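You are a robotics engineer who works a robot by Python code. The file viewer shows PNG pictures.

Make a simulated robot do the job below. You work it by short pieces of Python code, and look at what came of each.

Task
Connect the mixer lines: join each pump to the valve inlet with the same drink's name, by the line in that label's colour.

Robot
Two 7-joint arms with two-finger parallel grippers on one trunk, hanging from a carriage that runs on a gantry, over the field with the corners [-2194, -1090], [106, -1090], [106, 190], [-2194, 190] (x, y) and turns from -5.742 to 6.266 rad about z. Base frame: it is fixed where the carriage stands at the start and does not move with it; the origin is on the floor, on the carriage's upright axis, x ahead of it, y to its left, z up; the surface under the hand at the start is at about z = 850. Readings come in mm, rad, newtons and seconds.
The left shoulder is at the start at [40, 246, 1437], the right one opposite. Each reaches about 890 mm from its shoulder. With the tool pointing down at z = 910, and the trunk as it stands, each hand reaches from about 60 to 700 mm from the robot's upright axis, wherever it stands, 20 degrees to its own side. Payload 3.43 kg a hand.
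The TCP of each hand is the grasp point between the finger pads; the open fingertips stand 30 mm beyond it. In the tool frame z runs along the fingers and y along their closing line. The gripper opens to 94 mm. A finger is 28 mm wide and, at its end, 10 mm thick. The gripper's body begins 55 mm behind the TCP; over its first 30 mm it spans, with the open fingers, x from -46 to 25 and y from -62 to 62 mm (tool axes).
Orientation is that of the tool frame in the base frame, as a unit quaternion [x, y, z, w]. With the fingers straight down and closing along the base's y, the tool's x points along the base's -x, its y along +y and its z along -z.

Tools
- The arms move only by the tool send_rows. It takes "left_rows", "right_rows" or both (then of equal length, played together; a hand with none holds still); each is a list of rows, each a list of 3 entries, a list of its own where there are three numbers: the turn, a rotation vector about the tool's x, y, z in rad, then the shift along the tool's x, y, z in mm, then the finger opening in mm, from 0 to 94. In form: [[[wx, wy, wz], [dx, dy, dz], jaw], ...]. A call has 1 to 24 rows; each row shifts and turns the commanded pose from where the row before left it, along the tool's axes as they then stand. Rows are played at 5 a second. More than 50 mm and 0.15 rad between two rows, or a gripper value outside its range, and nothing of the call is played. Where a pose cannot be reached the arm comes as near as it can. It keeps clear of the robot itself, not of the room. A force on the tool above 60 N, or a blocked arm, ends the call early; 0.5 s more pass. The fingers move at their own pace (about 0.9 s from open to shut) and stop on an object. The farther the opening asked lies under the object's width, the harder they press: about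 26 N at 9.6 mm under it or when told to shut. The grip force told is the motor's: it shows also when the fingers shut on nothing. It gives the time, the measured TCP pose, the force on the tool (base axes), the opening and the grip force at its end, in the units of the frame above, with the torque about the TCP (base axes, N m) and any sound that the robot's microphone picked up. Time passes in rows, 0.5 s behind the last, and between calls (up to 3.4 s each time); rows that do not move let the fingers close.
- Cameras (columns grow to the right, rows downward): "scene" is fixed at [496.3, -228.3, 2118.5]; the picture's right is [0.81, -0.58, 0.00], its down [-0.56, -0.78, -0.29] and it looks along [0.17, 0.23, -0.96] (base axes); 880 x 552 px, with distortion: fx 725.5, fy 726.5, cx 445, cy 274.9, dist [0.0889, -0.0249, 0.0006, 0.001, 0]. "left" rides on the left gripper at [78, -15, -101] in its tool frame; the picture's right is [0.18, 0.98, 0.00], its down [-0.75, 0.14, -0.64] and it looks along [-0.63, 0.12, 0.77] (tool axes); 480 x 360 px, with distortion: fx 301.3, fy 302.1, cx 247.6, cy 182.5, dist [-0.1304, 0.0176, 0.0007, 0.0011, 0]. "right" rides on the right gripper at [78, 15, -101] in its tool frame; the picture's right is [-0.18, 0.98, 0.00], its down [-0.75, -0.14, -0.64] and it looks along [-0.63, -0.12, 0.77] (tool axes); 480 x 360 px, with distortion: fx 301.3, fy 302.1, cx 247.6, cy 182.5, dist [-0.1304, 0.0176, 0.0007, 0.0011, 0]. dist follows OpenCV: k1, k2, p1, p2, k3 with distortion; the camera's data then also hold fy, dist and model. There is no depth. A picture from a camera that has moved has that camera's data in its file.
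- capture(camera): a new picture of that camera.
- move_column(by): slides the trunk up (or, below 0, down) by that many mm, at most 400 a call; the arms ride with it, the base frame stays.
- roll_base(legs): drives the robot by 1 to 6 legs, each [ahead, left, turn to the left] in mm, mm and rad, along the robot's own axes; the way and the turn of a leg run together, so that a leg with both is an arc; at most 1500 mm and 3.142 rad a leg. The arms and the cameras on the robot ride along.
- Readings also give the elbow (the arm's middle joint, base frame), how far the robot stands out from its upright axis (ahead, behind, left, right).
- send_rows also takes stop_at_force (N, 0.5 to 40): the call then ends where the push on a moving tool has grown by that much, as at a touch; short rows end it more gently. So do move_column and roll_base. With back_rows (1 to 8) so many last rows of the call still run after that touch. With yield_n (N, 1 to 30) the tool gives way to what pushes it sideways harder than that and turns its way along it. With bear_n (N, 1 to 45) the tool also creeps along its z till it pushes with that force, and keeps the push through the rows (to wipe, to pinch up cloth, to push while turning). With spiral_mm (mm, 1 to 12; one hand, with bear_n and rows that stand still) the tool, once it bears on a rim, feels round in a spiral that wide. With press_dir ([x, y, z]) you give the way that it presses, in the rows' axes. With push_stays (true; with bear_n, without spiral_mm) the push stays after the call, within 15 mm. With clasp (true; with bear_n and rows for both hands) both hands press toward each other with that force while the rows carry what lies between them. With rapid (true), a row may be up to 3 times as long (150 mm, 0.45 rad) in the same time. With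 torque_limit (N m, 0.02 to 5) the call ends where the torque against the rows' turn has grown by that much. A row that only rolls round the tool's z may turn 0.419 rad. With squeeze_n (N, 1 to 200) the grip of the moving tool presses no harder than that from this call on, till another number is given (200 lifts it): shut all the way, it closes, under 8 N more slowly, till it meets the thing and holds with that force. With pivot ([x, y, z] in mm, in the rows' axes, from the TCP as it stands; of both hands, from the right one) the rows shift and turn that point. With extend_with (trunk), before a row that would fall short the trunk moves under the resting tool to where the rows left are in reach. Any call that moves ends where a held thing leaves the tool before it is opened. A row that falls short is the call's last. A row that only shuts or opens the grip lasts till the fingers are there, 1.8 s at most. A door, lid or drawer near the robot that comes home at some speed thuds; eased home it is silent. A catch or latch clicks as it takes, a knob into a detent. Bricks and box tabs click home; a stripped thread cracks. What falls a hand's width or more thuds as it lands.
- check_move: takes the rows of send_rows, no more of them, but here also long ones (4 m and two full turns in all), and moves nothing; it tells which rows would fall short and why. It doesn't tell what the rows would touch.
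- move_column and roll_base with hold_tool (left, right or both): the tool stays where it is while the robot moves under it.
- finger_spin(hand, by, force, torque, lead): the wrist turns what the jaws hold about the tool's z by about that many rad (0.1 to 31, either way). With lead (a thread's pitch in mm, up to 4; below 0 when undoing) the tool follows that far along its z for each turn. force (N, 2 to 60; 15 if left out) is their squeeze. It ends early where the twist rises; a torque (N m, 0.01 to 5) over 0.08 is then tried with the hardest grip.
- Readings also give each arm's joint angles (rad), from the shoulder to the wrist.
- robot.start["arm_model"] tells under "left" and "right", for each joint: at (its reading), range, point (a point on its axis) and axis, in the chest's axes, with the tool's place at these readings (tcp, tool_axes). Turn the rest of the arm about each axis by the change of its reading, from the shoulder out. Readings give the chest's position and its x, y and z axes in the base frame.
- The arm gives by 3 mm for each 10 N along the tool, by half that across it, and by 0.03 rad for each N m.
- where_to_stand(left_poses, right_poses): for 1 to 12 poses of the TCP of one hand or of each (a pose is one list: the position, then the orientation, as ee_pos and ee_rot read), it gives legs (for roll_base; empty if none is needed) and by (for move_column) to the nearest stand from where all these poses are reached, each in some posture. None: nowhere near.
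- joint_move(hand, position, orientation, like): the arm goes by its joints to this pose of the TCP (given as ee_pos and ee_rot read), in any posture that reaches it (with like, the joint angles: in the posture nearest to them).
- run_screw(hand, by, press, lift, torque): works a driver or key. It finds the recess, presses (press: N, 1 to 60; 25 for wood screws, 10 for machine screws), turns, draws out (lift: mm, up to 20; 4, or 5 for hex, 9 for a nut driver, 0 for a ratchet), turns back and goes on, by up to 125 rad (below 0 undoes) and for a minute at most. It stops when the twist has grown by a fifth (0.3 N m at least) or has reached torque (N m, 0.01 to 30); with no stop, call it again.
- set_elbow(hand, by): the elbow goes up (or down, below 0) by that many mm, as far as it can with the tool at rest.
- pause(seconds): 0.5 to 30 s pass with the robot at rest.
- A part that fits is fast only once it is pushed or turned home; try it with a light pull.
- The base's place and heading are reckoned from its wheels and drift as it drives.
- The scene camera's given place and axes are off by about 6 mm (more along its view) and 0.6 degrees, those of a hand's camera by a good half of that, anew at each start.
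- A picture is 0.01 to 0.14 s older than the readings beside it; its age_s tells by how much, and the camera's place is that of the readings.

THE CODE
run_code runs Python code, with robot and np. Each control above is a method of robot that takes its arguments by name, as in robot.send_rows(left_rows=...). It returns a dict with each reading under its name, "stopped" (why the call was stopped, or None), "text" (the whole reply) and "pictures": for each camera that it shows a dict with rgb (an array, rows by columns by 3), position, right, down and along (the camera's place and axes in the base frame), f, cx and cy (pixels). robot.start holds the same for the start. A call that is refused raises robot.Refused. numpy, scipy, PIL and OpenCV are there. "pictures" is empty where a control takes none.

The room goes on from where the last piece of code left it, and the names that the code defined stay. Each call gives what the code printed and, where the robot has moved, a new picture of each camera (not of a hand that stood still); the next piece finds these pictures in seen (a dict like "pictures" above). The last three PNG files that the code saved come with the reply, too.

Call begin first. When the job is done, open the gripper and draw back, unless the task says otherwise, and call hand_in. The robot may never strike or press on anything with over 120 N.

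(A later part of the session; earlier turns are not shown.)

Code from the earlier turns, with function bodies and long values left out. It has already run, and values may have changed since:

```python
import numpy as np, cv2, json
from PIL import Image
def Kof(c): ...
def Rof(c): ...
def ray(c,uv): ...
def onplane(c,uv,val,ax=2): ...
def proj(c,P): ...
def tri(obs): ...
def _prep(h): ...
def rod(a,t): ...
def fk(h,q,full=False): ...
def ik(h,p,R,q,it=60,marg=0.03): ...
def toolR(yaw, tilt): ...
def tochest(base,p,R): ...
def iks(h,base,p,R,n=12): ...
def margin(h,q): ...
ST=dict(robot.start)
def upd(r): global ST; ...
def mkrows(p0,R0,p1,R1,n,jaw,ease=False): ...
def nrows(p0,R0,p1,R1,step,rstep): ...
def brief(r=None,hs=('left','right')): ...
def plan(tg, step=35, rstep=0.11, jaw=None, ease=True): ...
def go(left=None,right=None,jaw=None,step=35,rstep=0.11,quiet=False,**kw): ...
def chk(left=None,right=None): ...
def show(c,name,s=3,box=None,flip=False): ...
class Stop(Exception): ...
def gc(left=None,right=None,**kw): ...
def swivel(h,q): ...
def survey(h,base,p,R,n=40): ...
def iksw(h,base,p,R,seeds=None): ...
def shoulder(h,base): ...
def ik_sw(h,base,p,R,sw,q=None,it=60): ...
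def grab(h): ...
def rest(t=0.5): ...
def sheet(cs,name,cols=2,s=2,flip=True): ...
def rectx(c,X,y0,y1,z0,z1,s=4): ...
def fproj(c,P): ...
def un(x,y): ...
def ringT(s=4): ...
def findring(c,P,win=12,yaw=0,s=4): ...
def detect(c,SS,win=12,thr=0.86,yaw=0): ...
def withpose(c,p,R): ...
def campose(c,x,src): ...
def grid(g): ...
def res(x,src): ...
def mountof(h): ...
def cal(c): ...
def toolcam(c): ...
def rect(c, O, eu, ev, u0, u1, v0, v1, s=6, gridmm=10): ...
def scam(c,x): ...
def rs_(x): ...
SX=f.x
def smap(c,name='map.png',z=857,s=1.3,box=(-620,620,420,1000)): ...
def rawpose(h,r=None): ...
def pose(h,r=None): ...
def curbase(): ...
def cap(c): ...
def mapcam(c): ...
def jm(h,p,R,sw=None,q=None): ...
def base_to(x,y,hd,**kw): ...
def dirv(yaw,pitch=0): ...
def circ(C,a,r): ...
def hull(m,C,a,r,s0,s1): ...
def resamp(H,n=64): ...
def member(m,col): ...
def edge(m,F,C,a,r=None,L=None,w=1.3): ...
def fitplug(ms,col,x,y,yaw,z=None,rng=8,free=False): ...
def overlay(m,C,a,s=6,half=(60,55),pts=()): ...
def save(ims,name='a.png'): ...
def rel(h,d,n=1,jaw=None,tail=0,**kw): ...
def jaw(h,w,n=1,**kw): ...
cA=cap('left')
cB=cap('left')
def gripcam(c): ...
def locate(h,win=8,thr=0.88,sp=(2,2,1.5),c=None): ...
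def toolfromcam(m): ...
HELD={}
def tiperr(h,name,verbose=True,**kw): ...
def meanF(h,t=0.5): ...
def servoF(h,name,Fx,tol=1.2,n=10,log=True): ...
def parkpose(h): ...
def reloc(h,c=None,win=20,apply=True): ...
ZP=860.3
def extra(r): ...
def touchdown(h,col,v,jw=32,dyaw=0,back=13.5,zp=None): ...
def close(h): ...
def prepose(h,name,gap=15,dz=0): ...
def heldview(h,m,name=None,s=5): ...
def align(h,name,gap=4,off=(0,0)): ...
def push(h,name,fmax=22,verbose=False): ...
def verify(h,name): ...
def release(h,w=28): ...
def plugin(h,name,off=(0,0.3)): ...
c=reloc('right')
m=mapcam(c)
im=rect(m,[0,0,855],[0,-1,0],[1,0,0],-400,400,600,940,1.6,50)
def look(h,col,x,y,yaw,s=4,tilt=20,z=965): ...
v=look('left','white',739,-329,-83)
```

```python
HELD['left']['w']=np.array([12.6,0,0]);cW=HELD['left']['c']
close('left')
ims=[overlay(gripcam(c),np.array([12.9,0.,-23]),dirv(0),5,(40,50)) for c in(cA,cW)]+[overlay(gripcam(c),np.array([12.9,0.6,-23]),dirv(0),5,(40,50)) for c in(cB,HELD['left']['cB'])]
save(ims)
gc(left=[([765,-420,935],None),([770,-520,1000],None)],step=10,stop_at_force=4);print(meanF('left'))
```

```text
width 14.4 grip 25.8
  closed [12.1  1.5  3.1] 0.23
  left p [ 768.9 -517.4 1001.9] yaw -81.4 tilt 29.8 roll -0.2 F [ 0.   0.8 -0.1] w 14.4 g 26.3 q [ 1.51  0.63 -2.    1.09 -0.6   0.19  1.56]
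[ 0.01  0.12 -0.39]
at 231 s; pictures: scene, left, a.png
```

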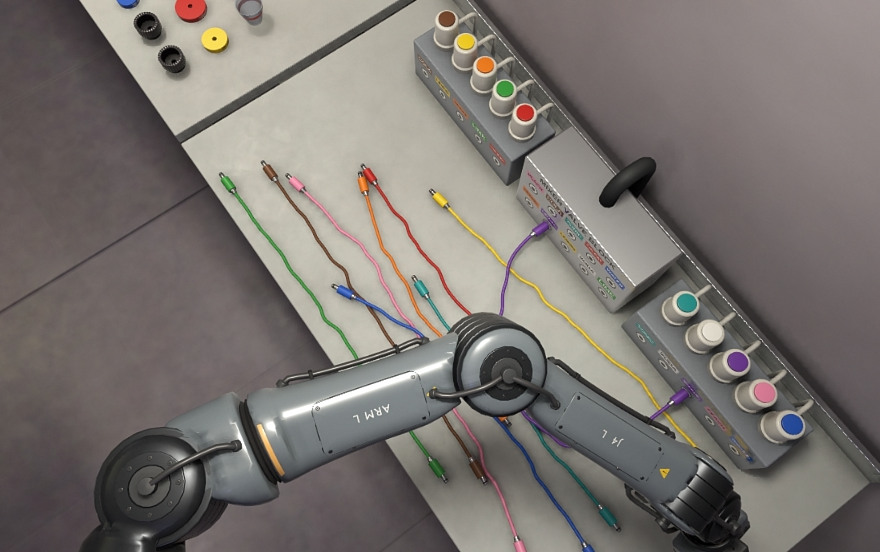

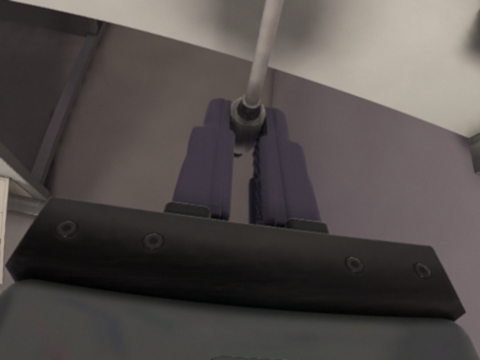

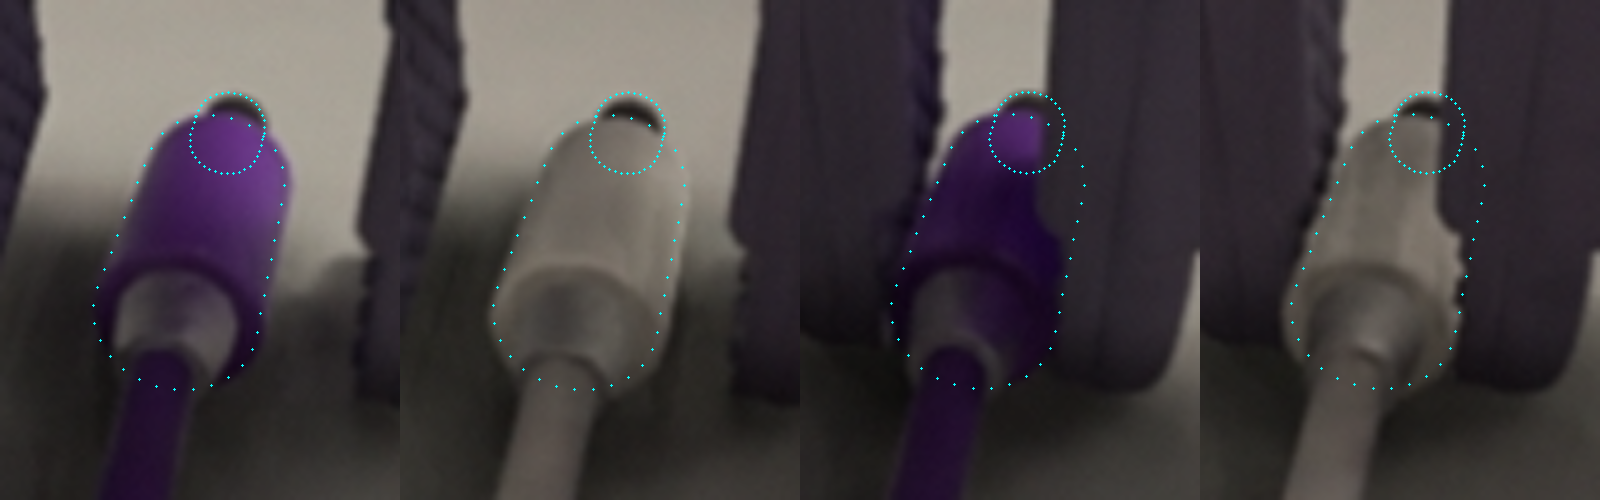

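```python
HELD['left']['tip'][0]=39.3
gc(left=[([770,-500,1100],None),([770,-440,1190],toolR(-60,30))],step=10,stop_at_force=3);print(meanF('left'))
s1=cap('scene')
r=upd(robot.move_column(by=210,stop_at_force=3));print(r['stopped'],extra(r));brief(hs=('left',));print(meanF('left',1.5))
show(s1,'a.png',2.5,(400,200,880,552))
```

```text
left p [ 770.9 -441.3 1189.1] yaw -60.4 tilt 29.9 roll -0.0 F [-0.3  0.5 -0.1] w 14.4 g 25.9 q [ 1.88  0.93 -1.9   1.56 -1.   -0.02  1.98]
[ 0.19  0.08 -0.25]
None []
  left p [ 770.1 -441.4 1401.2] yaw -60.3 tilt 30.2 roll -0.0 F [ 0.5 -0.4 -0.5] w 14.4 g 25.7 q [ 1.88  0.93 -1.9   1.56 -1.01 -0.02  1.98]
[-0.29 -0.05 -0.19]
at 256 s; pictures: scene, right, left, a.png
```

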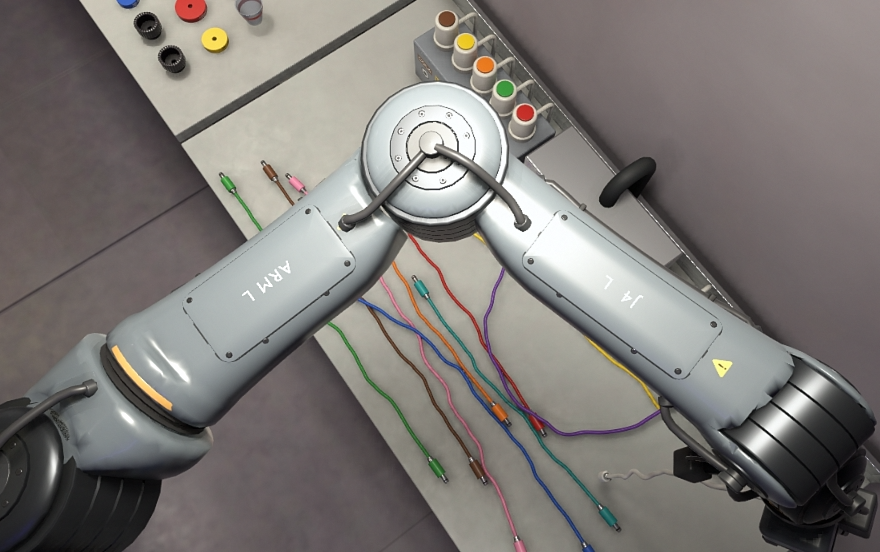

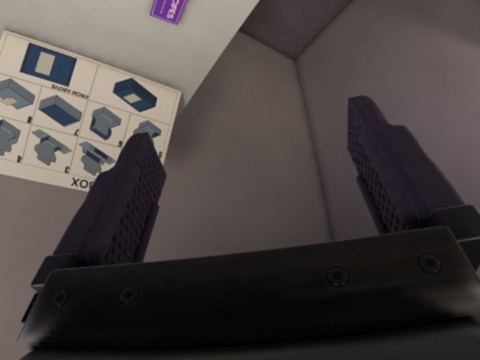

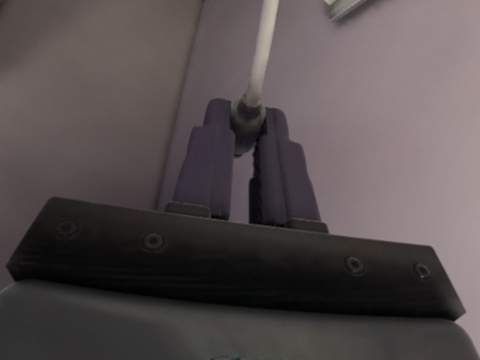

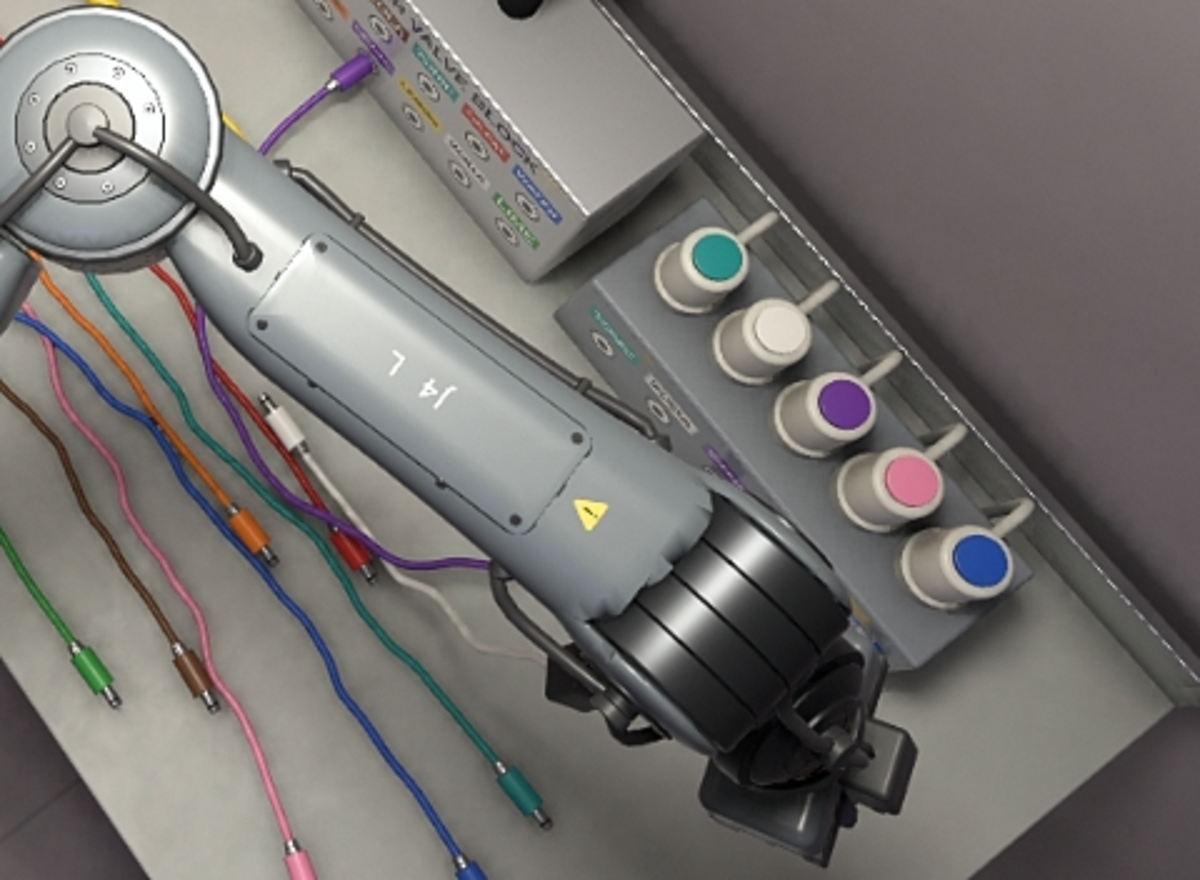

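```python
print(onplane(scam(seen['scene'],SX),(605,476),900))
gc(left=([850,-480,1395],toolR(-10,30)),step=10,rstep=0.05);rest(2)
s1=cap('scene');print(ST['left_elbow'])
gc(left=[([850,-465,1350],toolR(-5,30)),([850,-275,1150],toolR(0,30))],step=12,rstep=0.05)
r=upd(robot.move_column(by=-210,hold_tool='left'));print(r['stopped'],extra(r),r['chest position']);brief()
show(s1,'a.png',2,(400,200,880,552))
```

```text
[ 727.8 -360.7  900. ]
  left p [ 849.6 -478.3 1393.8] yaw -9.9 tilt 30.4 roll 0.2 F [ 0.9 -0.3  0.3] w 14.4 g 26.1 q [ 1.76  0.5  -1.87  0.94 -1.25 -0.21  2.64]
[602.4, -198.3, 1642.0]
  left p [ 847.4 -276.7 1152.3] yaw 0.4 tilt 30.0 roll 0.1 F [-0.1  0.1 -0.2] w 14.4 g 25.5 q [ 1.4   0.94 -1.96  1.32 -0.84 -0.47  2.75]
None [] [88.3, -210.4, 1381.6]
  left p [ 847.  -276.9 1152.8] yaw 0.5 tilt 30.0 roll 0.1 F [ 0.2 -0.7  0.6] w 14.4 g 26.1 q [ 1.78  1.07 -1.83  1.54 -1.34 -0.4   2.83]
  right p [ 203.8 -754.5 1171.4] yaw -46.4 tilt 22.0 roll 0.0 F [-0.4  1.2  0.6] w 93.6 g 0.2 q [ 1.93  1.08 -1.85  2.16 -1.32 -0.18  2.63]
at 273 s; pictures: scene, right, left, a.png
```

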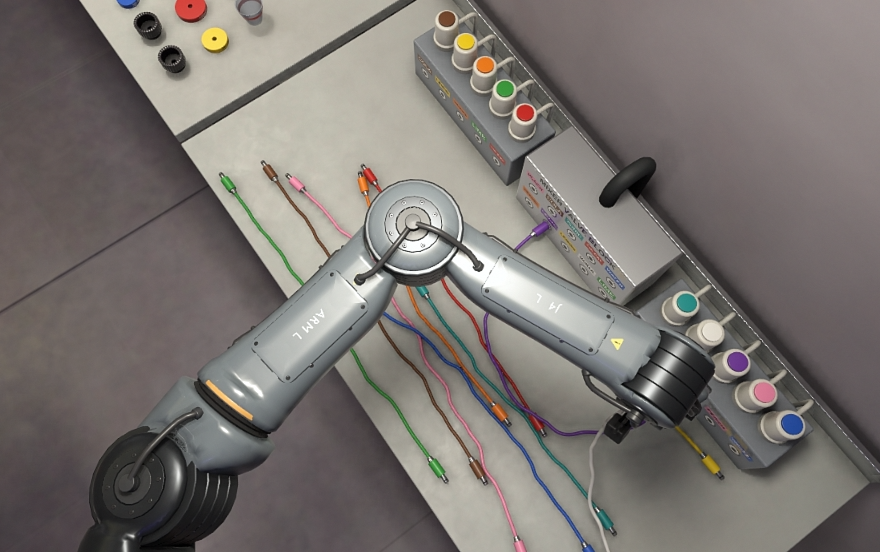

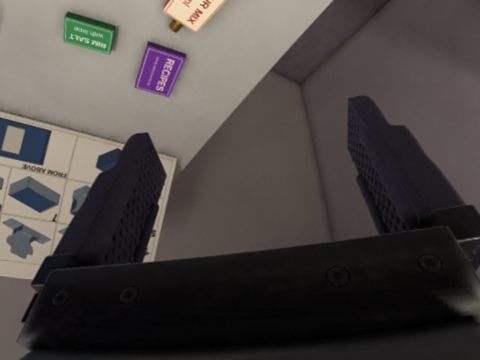

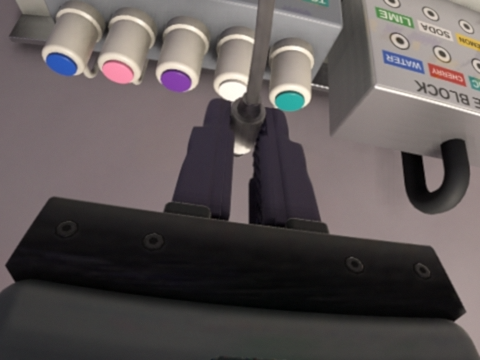

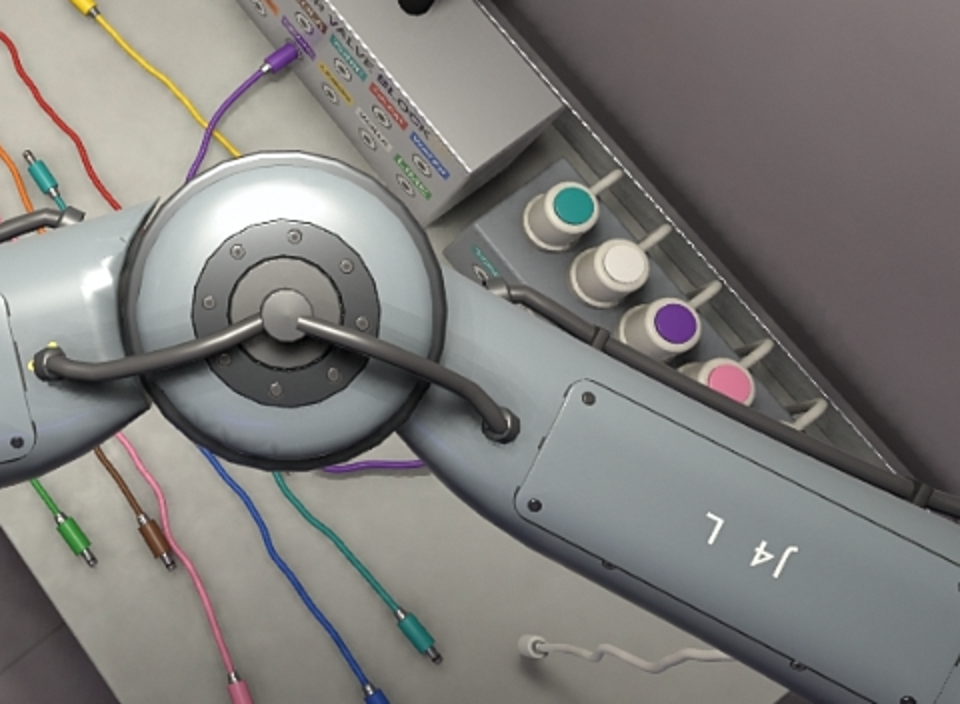

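```python
def hmap(h,name='a.png',box=(-300,620,440,940),s=1.4,z=857):
    m=mapcam(cap(h));im=rect(m,[0,0,z],[0,-1,0],[1,0,0],*box,s,50);Image.fromarray(im).save(name);return m
for tgt in (([400,-560,1170],toolR(5,12)),([380,-600,1150],toolR(0,20)),([330,-640,1150],toolR(-10,25))):
    t=chk(right=tgt)['text'];print(t)
    if 'every' in t: gc(right=tgt);break
rest();hmap('right',box=(50,620,440,940),s=1.8);
```

```text
every row is in reach
  right p [ 401.2 -560.2 1169.9] yaw 4.9 tilt 12.1 roll 0.1 F [0.8 0.2 0.1] w 93.6 g 0.2 q [ 1.86  0.35 -1.77  1.83 -1.23  0.12  2.18]
at 276 s; pictures: scene, right, a.png
```

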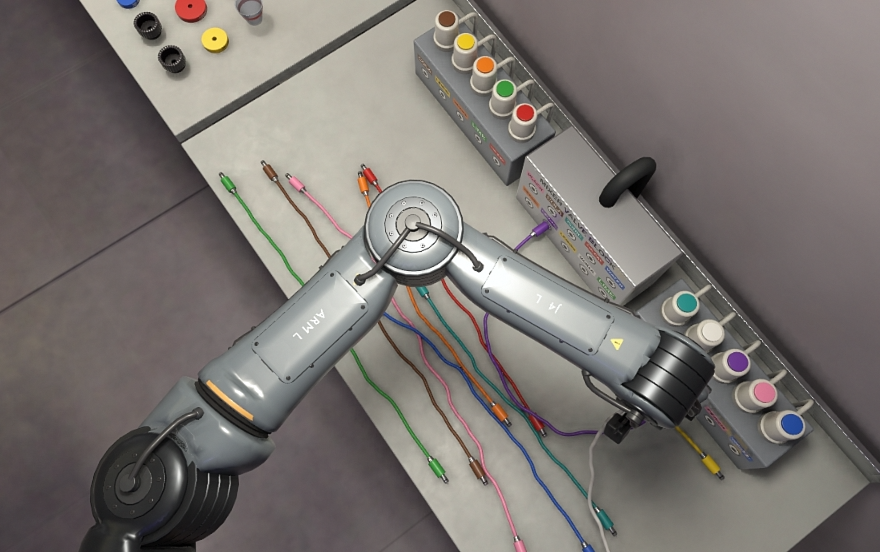

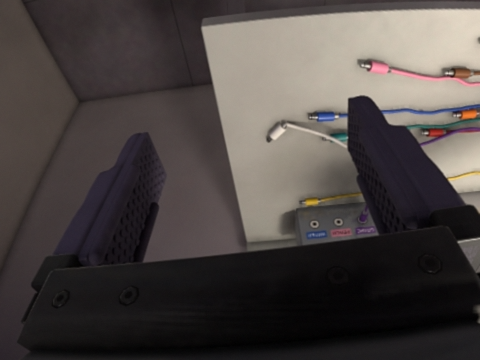

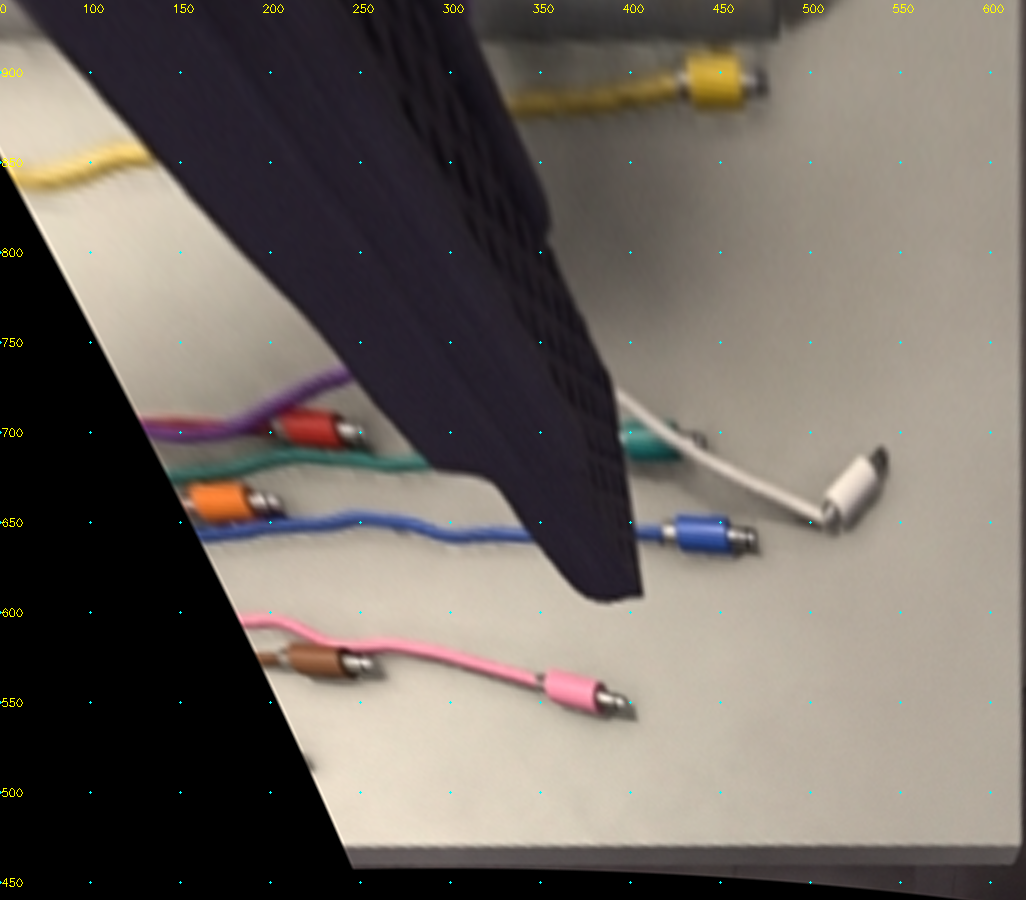

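```python
def column(z,hold=None,**kw):
    by=float(z-ST['chest position'][2])
    r=upd(robot.move_column(by=by,hold_tool=hold,**kw) if hold else robot.move_column(by=by,**kw));print('column',r['stopped'],extra(r),r['chest position'])
    if r['stopped']: raise Stop(r['stopped'])
column(1560,'left')
gc(left=[([880,-470,1260],toolR(-10,30)),([885,-490,1330],toolR(-10,30))],step=12,rstep=0.05);rest(1)
c1=cap('right')
gc(left=[([885,-400,1300],toolR(-5,30)),([870,-260,1190],toolR(0,30))],step=12,rstep=0.05);rest(1)
c2=cap('right')
save([rect(mapcam(c),[0,0,857],[0,-1,0],[1,0,0],250,620,560,940,1.8,50) for c in(c1,c2)])
```

```text
column None [] [87.0, -210.0, 1561.2]
  left p [ 884.3 -488.1 1330.3] yaw -9.7 tilt 29.9 roll -0.0 F [ 0.1 -0.3 -0.8] w 14.4 g 25.7 q [ 1.65  0.39 -1.83  0.64 -1.16 -0.18  2.46]
  left p [ 871.5 -259.4 1189.3] yaw -0.3 tilt 30.3 roll -0.0 F [-0.1 -0.5  0.3] w 14.4 g 26.0 q [ 1.5   1.03 -1.91  1.37 -0.95 -0.44  2.68]
at 293 s; pictures: scene, right, left, a.png
```

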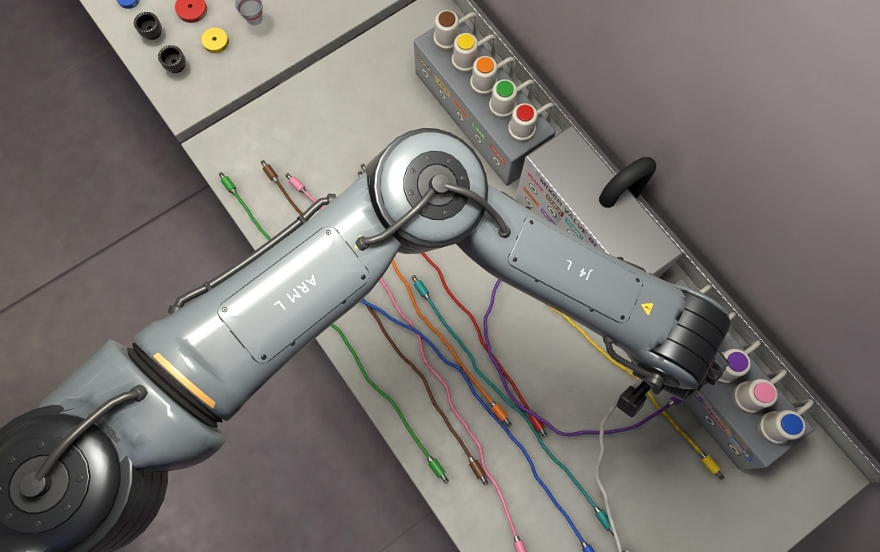

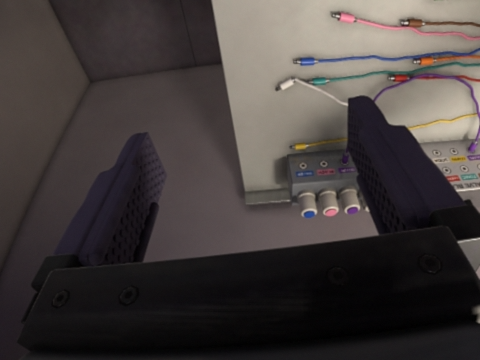

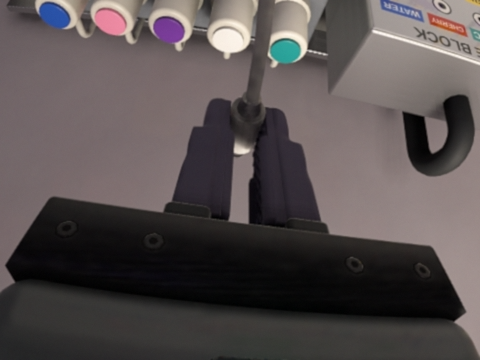

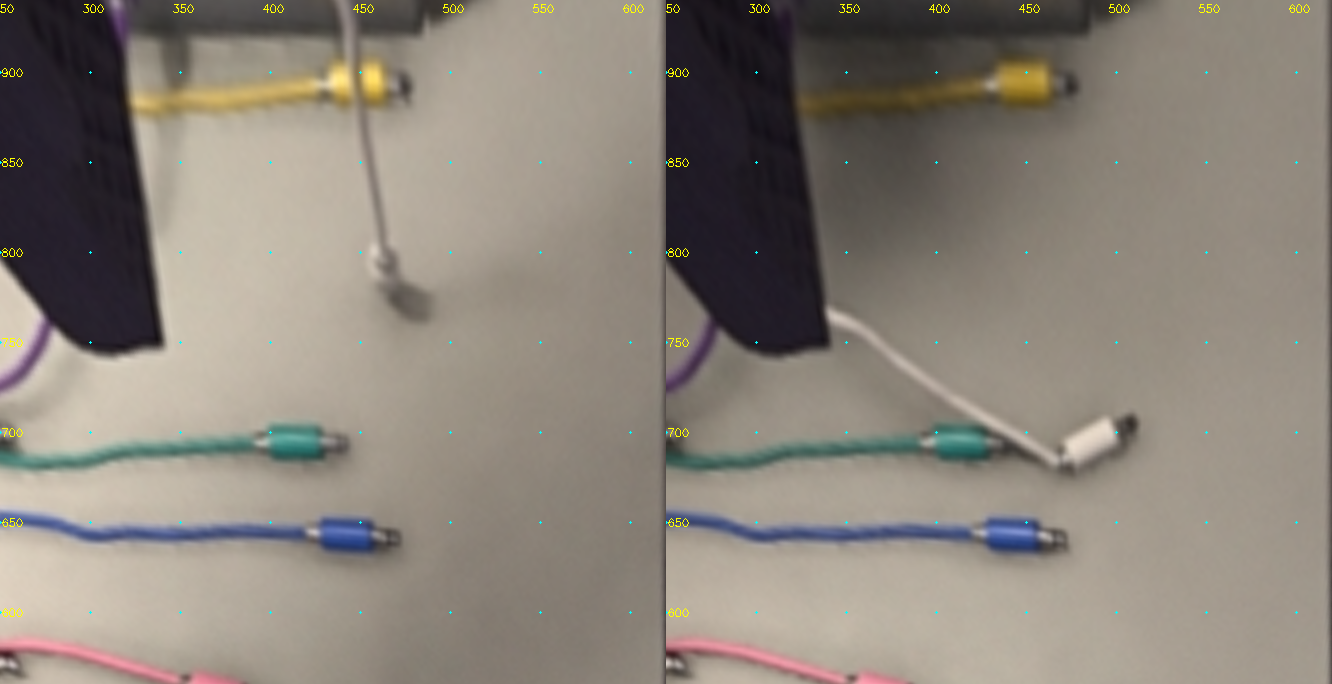

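```python
gc(left=[([885,-470,1260],toolR(-5,30)),([895,-490,1322],toolR(0,30))],step=12,rstep=0.05,quiet=True);rest(1)
c1=cap('right')
gc(left=[([895,-380,1318],toolR(5,30)),([890,-260,1275],toolR(5,30))],step=10,rstep=0.05,quiet=True);rest(1)
c2=cap('right')
gc(left=[([880,-150,1185],toolR(5,30)),([866,-72,1070],toolR(0,30))],step=10,rstep=0.05);rest(1)
c3=cap('right')
save([rect(mapcam(c),[0,0,857],[0,-1,0],[1,0,0],280,580,600,940,1.6,50) for c in(c1,c2,c3)])
```

```text
left p [ 865.2  -73.  1070.3] yaw 0.2 tilt 30.3 roll 0.1 F [ 0.1  0.  -0.9] w 14.4 g 26.0 q [ 1.32  1.28 -2.16  1.36 -0.42 -0.34  2.48]
at 315 s; pictures: scene, left, a.png
```

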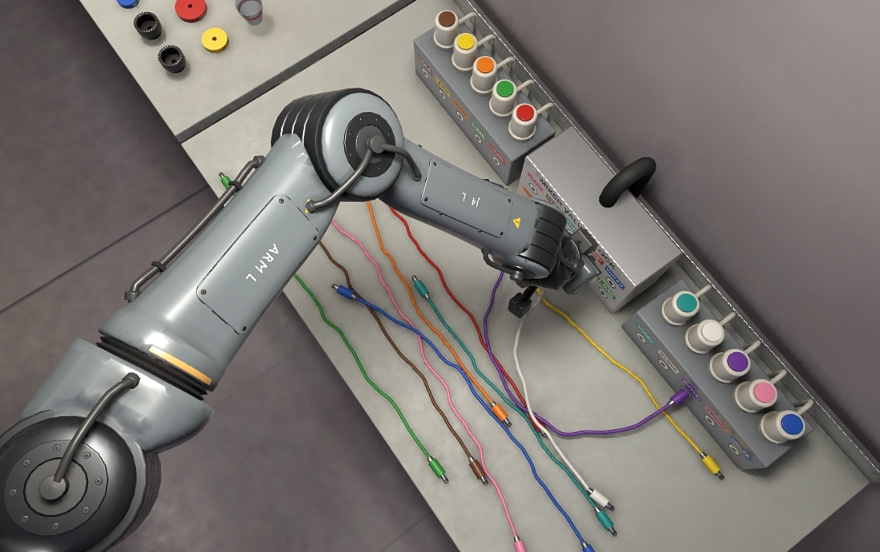

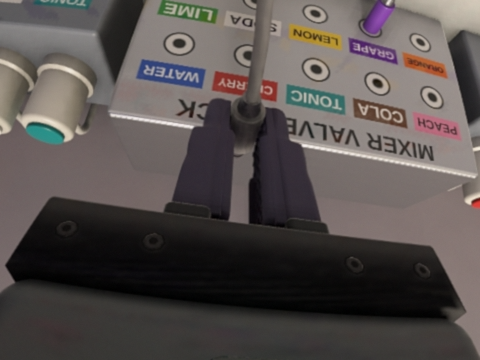

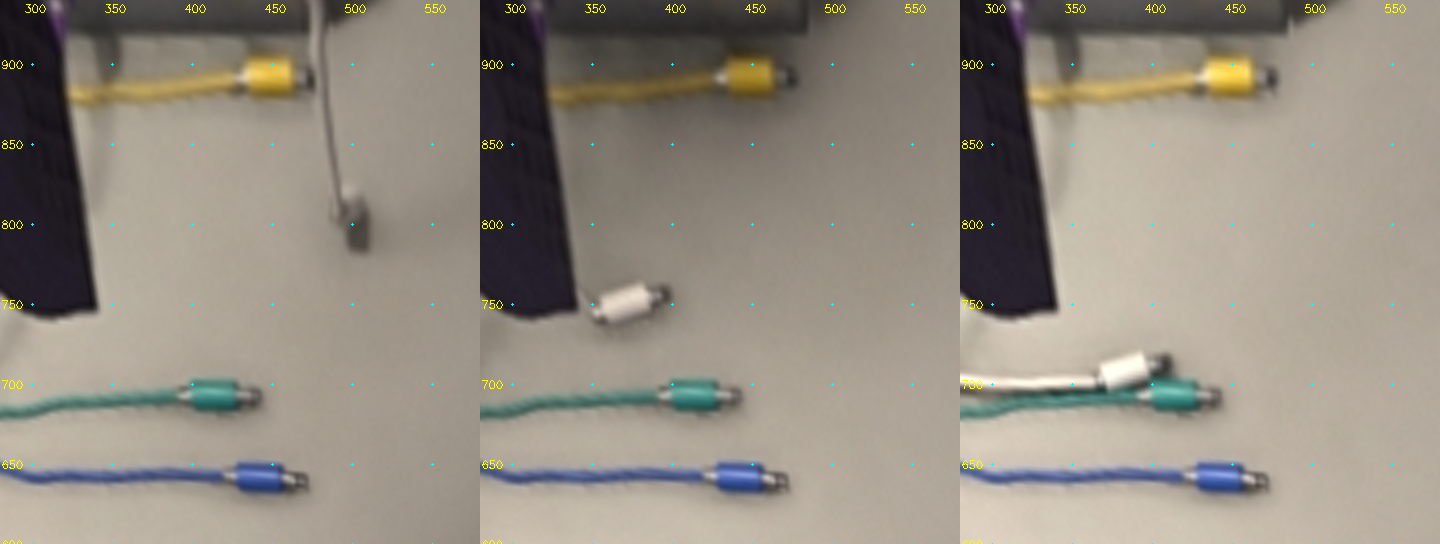

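```python
column(1400,'left')
for yw in(45,35,25,18):
    path=[([866,-72,1060],toolR(yw,30)),([870,-60,930],toolR(yw,30))]
    t=chk(left=path+[prepose('left','Vwhite',12)])['text'];print(yw,t[:150])
    if 'every' in t:break
gc(left=path,step=12,rstep=0.05);rest()
hmap('right',box=(50,600,560,940),s=1.8);
```

```text
column None [] [87.9, -209.2, 1400.2]
45 left hand would fall short: row 2 (row 2: joint 7 at its end (1 is at the shoulder); short by 4.0 mm and 0.227 rad; another posture of the arm reaches
35 every row is in reach
  left p [868.4 -61.2 929.1] yaw 34.9 tilt 29.9 roll 0.1 F [-0.1 -0.8 -0.3] w 14.4 g 26.2 q [ 0.66  1.17 -1.03  1.2  -0.98 -0.68  2.81]
at 324 s; pictures: scene, right, left, a.png
```

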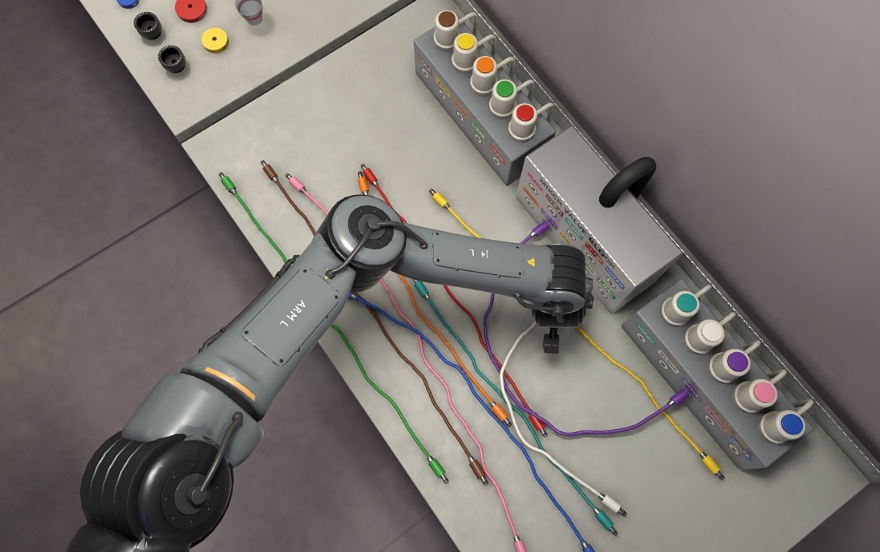

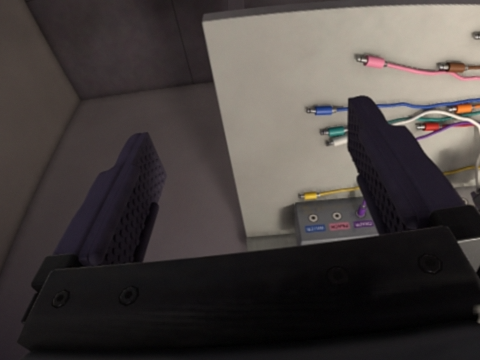

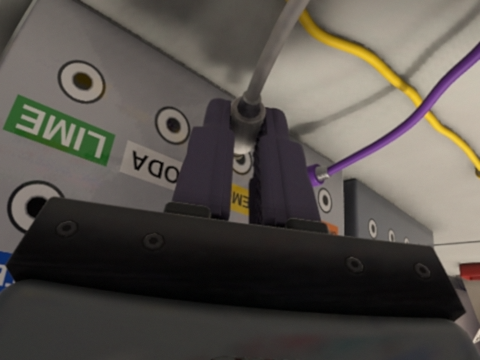

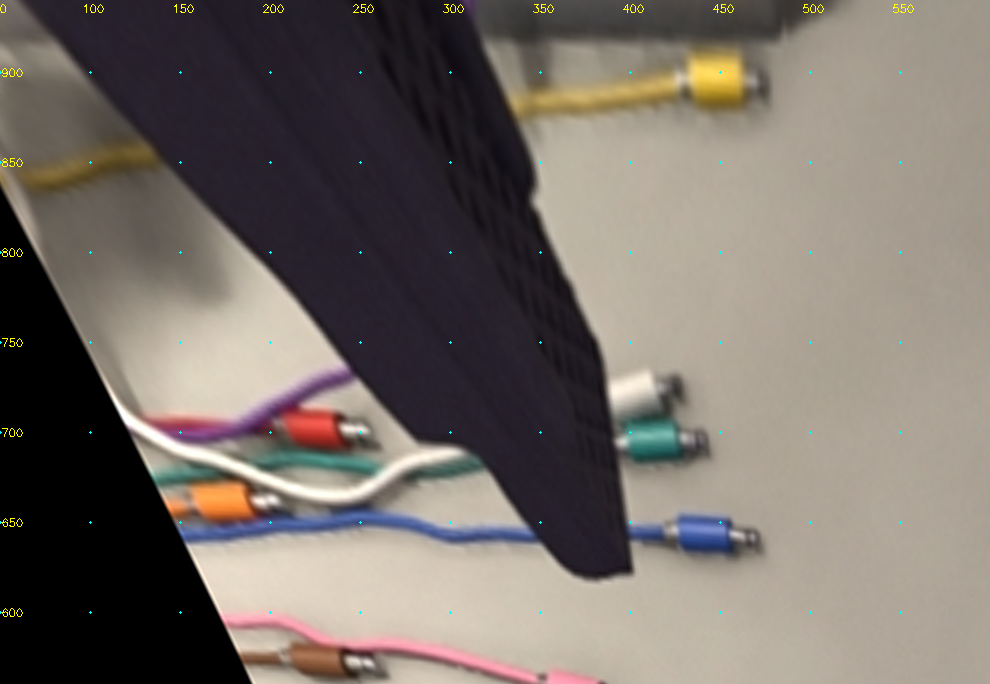

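```python
gc(left=prepose('left','Vwhite',14),step=12,rstep=0.07);rest()
e,m,n=tiperr('left','Vwhite')
plugin('left','Vwhite',off=(0,0.0))
```

```text
left p [866.7 -72.7 919.6] yaw 0.1 tilt 29.8 roll -0.4 F [ 0.  -0.2 -0.5] w 14.4 g 26.3 q [ 0.56  1.32 -1.14  1.36 -0.56 -0.43  2.22]
  tip-socket [-13.9  -1.6   0.2] axis yaw 0.2 pitch -0.2 rings 2 corr [ 0.4 -0.3 -1.1] rms 0.01
  aligned [-4.7 -0.2 -0.5] rings 2
  stopped: None ['heard: snap']
  depth/force -1.9/-0 0.1/1 1.9/2 2.6/3 5.9/3 6.4/5 7.4/8 8.1/10 8.4/10 9.2/13 11.7/11 11.7/12 11.7/16 snap True e [11.7 -0.6 -0.2] F [-16.46  -0.11   2.86]
  pull F [ 4.55  0.73 -1.17] e [11.7 -0.6 -0.1]
Vwhite OK 3
at 356 s; pictures: scene, left, a.png
```

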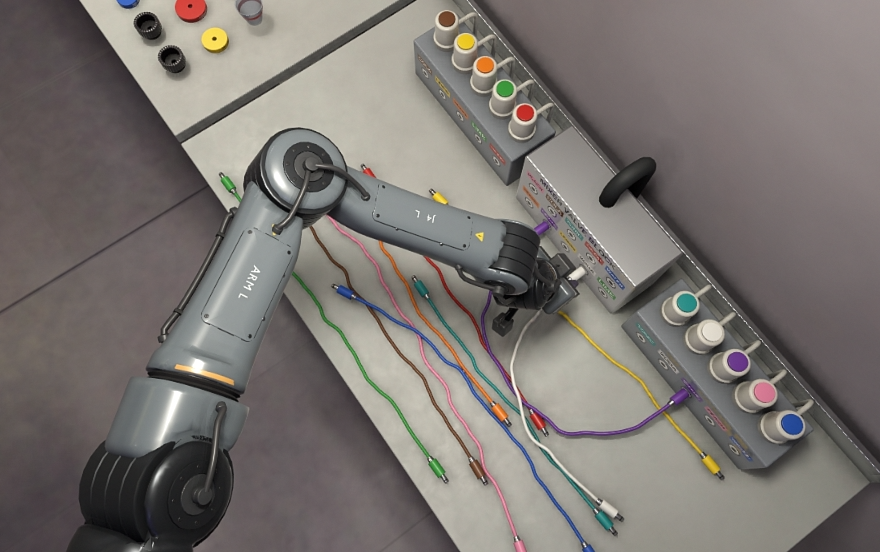

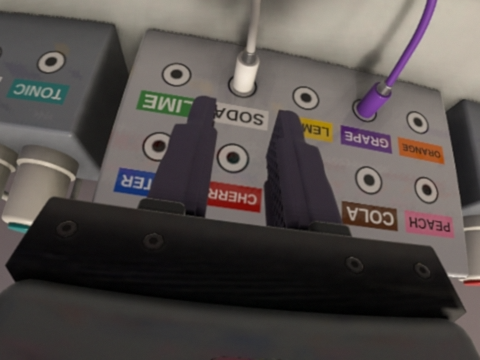

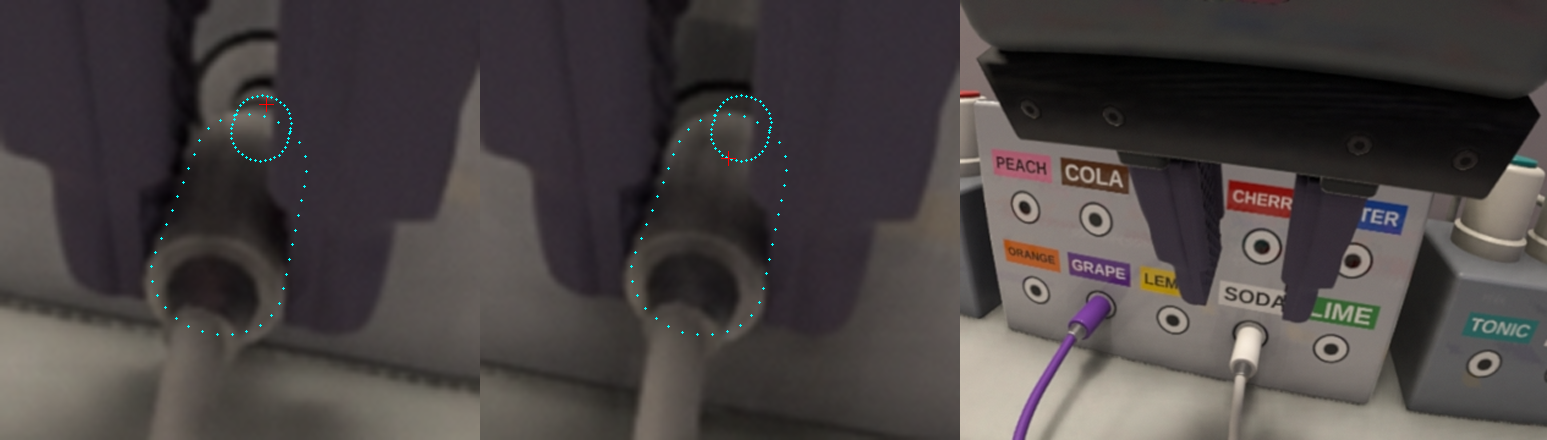

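```python
gc(right=parkpose('right'),left=([780,-200,1030],toolR(-40,25)),quiet=True)
v=look('left','white',713,-402,-70)
```

```text
plug [ 706.9 -405.4  -72.5] 0.29
at 360 s; pictures: scene, right, left, a.png
```

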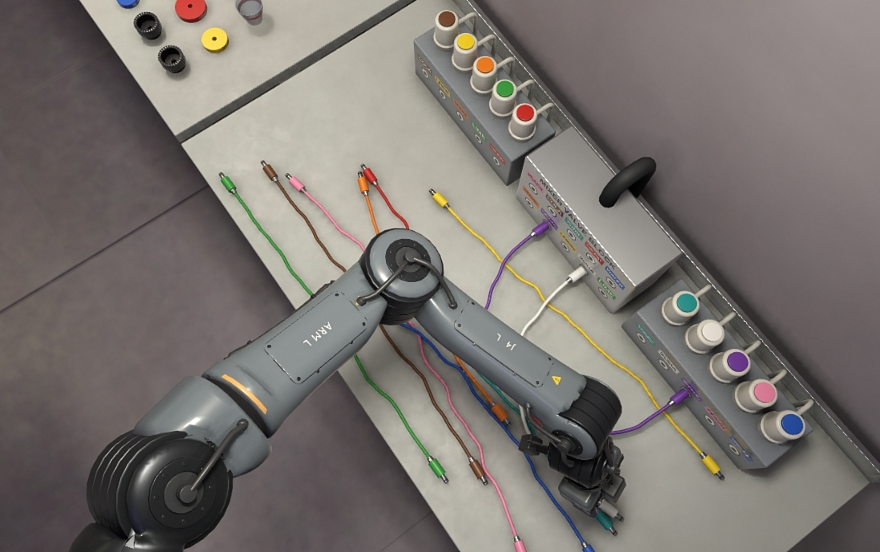

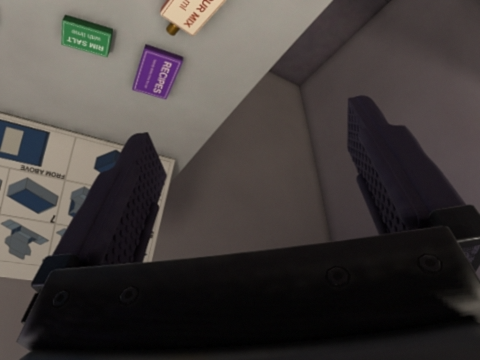

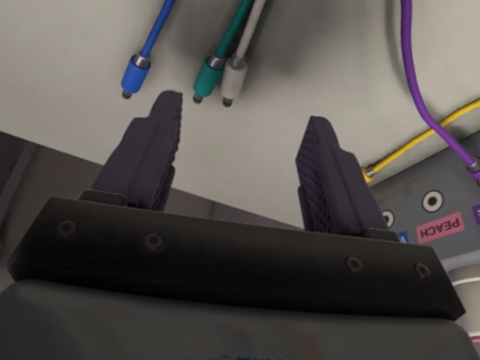

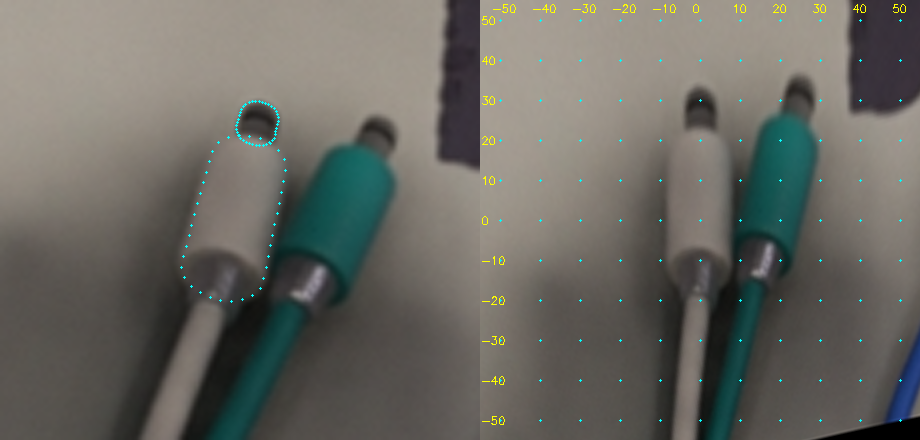

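```python
a=dirv(v[2]);Rv=toolR(v[2],3);xy=v[:2]+32*a[:2]
gc(left=[(np.r_[xy,940],Rv),(np.r_[xy,903],Rv)],jaw=13,step=20);rest()
m1=mapcam(cap('left'));v1,sc=fitplug(m1,'white',*v,z=ZP,rng=3);vt,sc2=fitplug(m1,'teal',689,-414,-82,z=ZP,rng=5);print(v1,sc,vt,sc2)
p,R=toolfromcam(m1);print(p)
a=dirv(v1[2]);pts=[np.r_[(p+R@[x,y,28])[:2],ZP] for x in(-13,13) for y in(-16.5,-6.5,6.5,16.5)]
save([overlay(m1,np.r_[v1[:2],ZP],a,6,(70,60),pts)])
```

```text
left p [ 714.6 -436.7  902.7] yaw -72.5 tilt 2.9 roll 0.1 F [ 0.7 -0.5 -0.2] w 13.2 g 0.1 q [ 1.07  0.46 -1.28  0.75 -1.22 -0.32  1.27]
[ 706.11 -406.04  -72.56] 0.39481988549232483 [ 689.33 -414.99  -85.73] 0.3545617461204529
[ 713.42 -437.05  903.32]
at 363 s; pictures: scene, left, a.png
```

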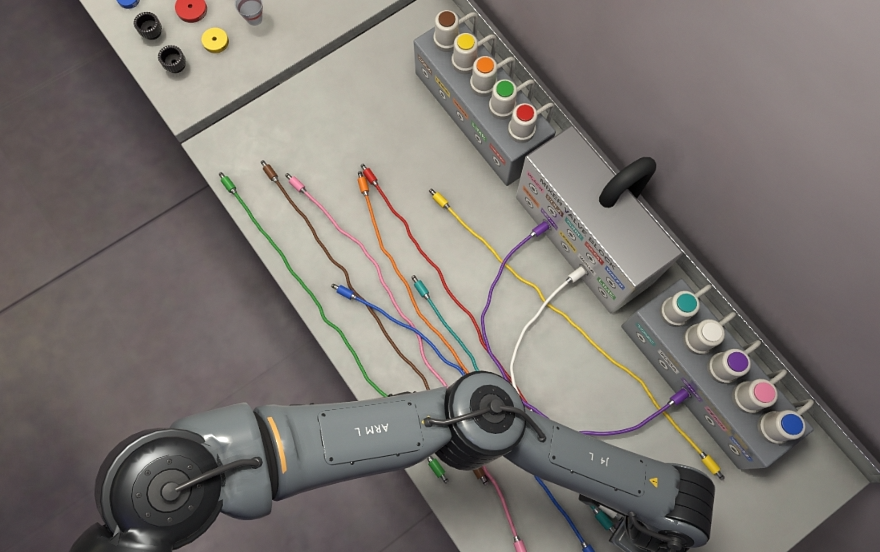

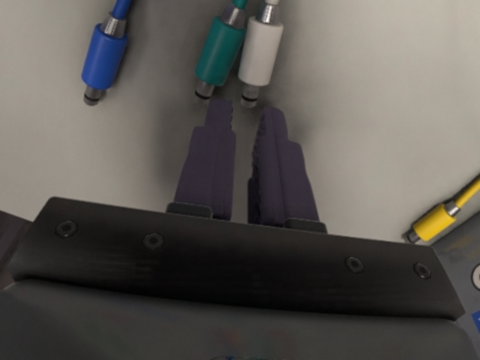

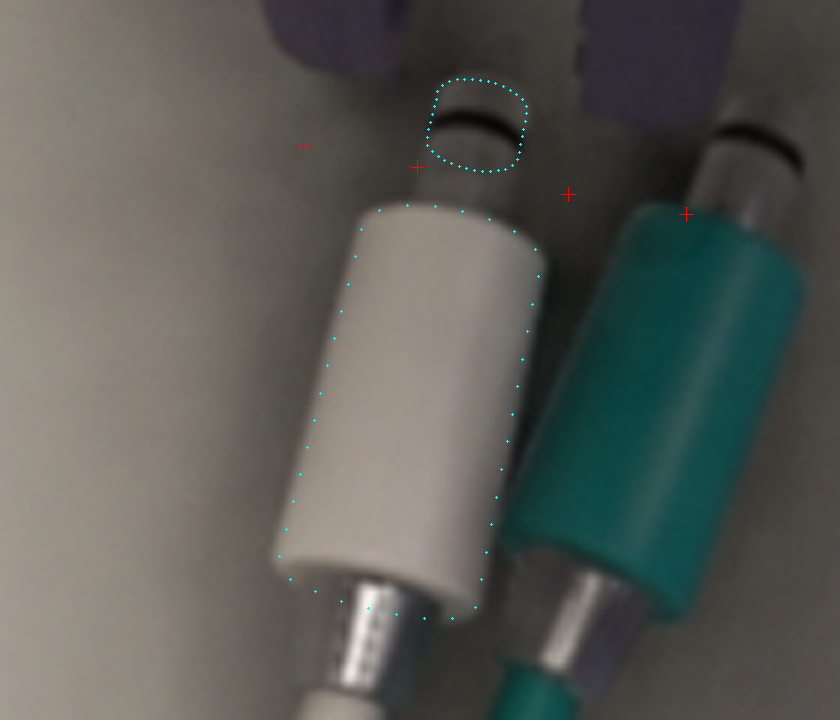

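```python
rel('left',(2.5,0.3,-15),5,stop_at_force=3);rel('left',(0,0,-10),12,stop_at_force=3);brief(hs=('left',))
rel('left',(0,0,1.0),1)
jaw('left',4,3);brief(hs=('left',));c1=cap('left')
rel('left',(0,0,2),1);rel('left',(62,8,0),10,stop_at_force=4)
rel('left',(0,0,-2),2,stop_at_force=3);jaw('left',20,3);rel('left',(0,0,40),4);rest()
show(c1,'b.png',1,flip=True)
v=look('left','white',768,-398,-72)
```

```text
stopped: stopped in row 10 (left hand): the force on the tool changed by as much as was asked; the commanded pose now lies on the row's line, as far along as the tool got []
  left p [ 719. -436.  880.] yaw -72.5 tilt 2.9 roll 0.1 F [ 0.1  0.  -0.7] w 13.2 g 0.0 q [ 1.06  0.41 -1.3   0.63 -1.16 -0.29  1.2 ]
  left p [ 718.2 -437.7  881.1] yaw -72.4 tilt 3.0 roll 0.1 F [ 0.1 -0.6  0. ] w 6.7 g 21.0 q [ 1.06  0.41 -1.3   0.63 -1.16 -0.29  1.2 ]
  plug [ 727.9 -426.3   22.8] 0.14
at 378 s; pictures: scene, left, b.png, a.png
```

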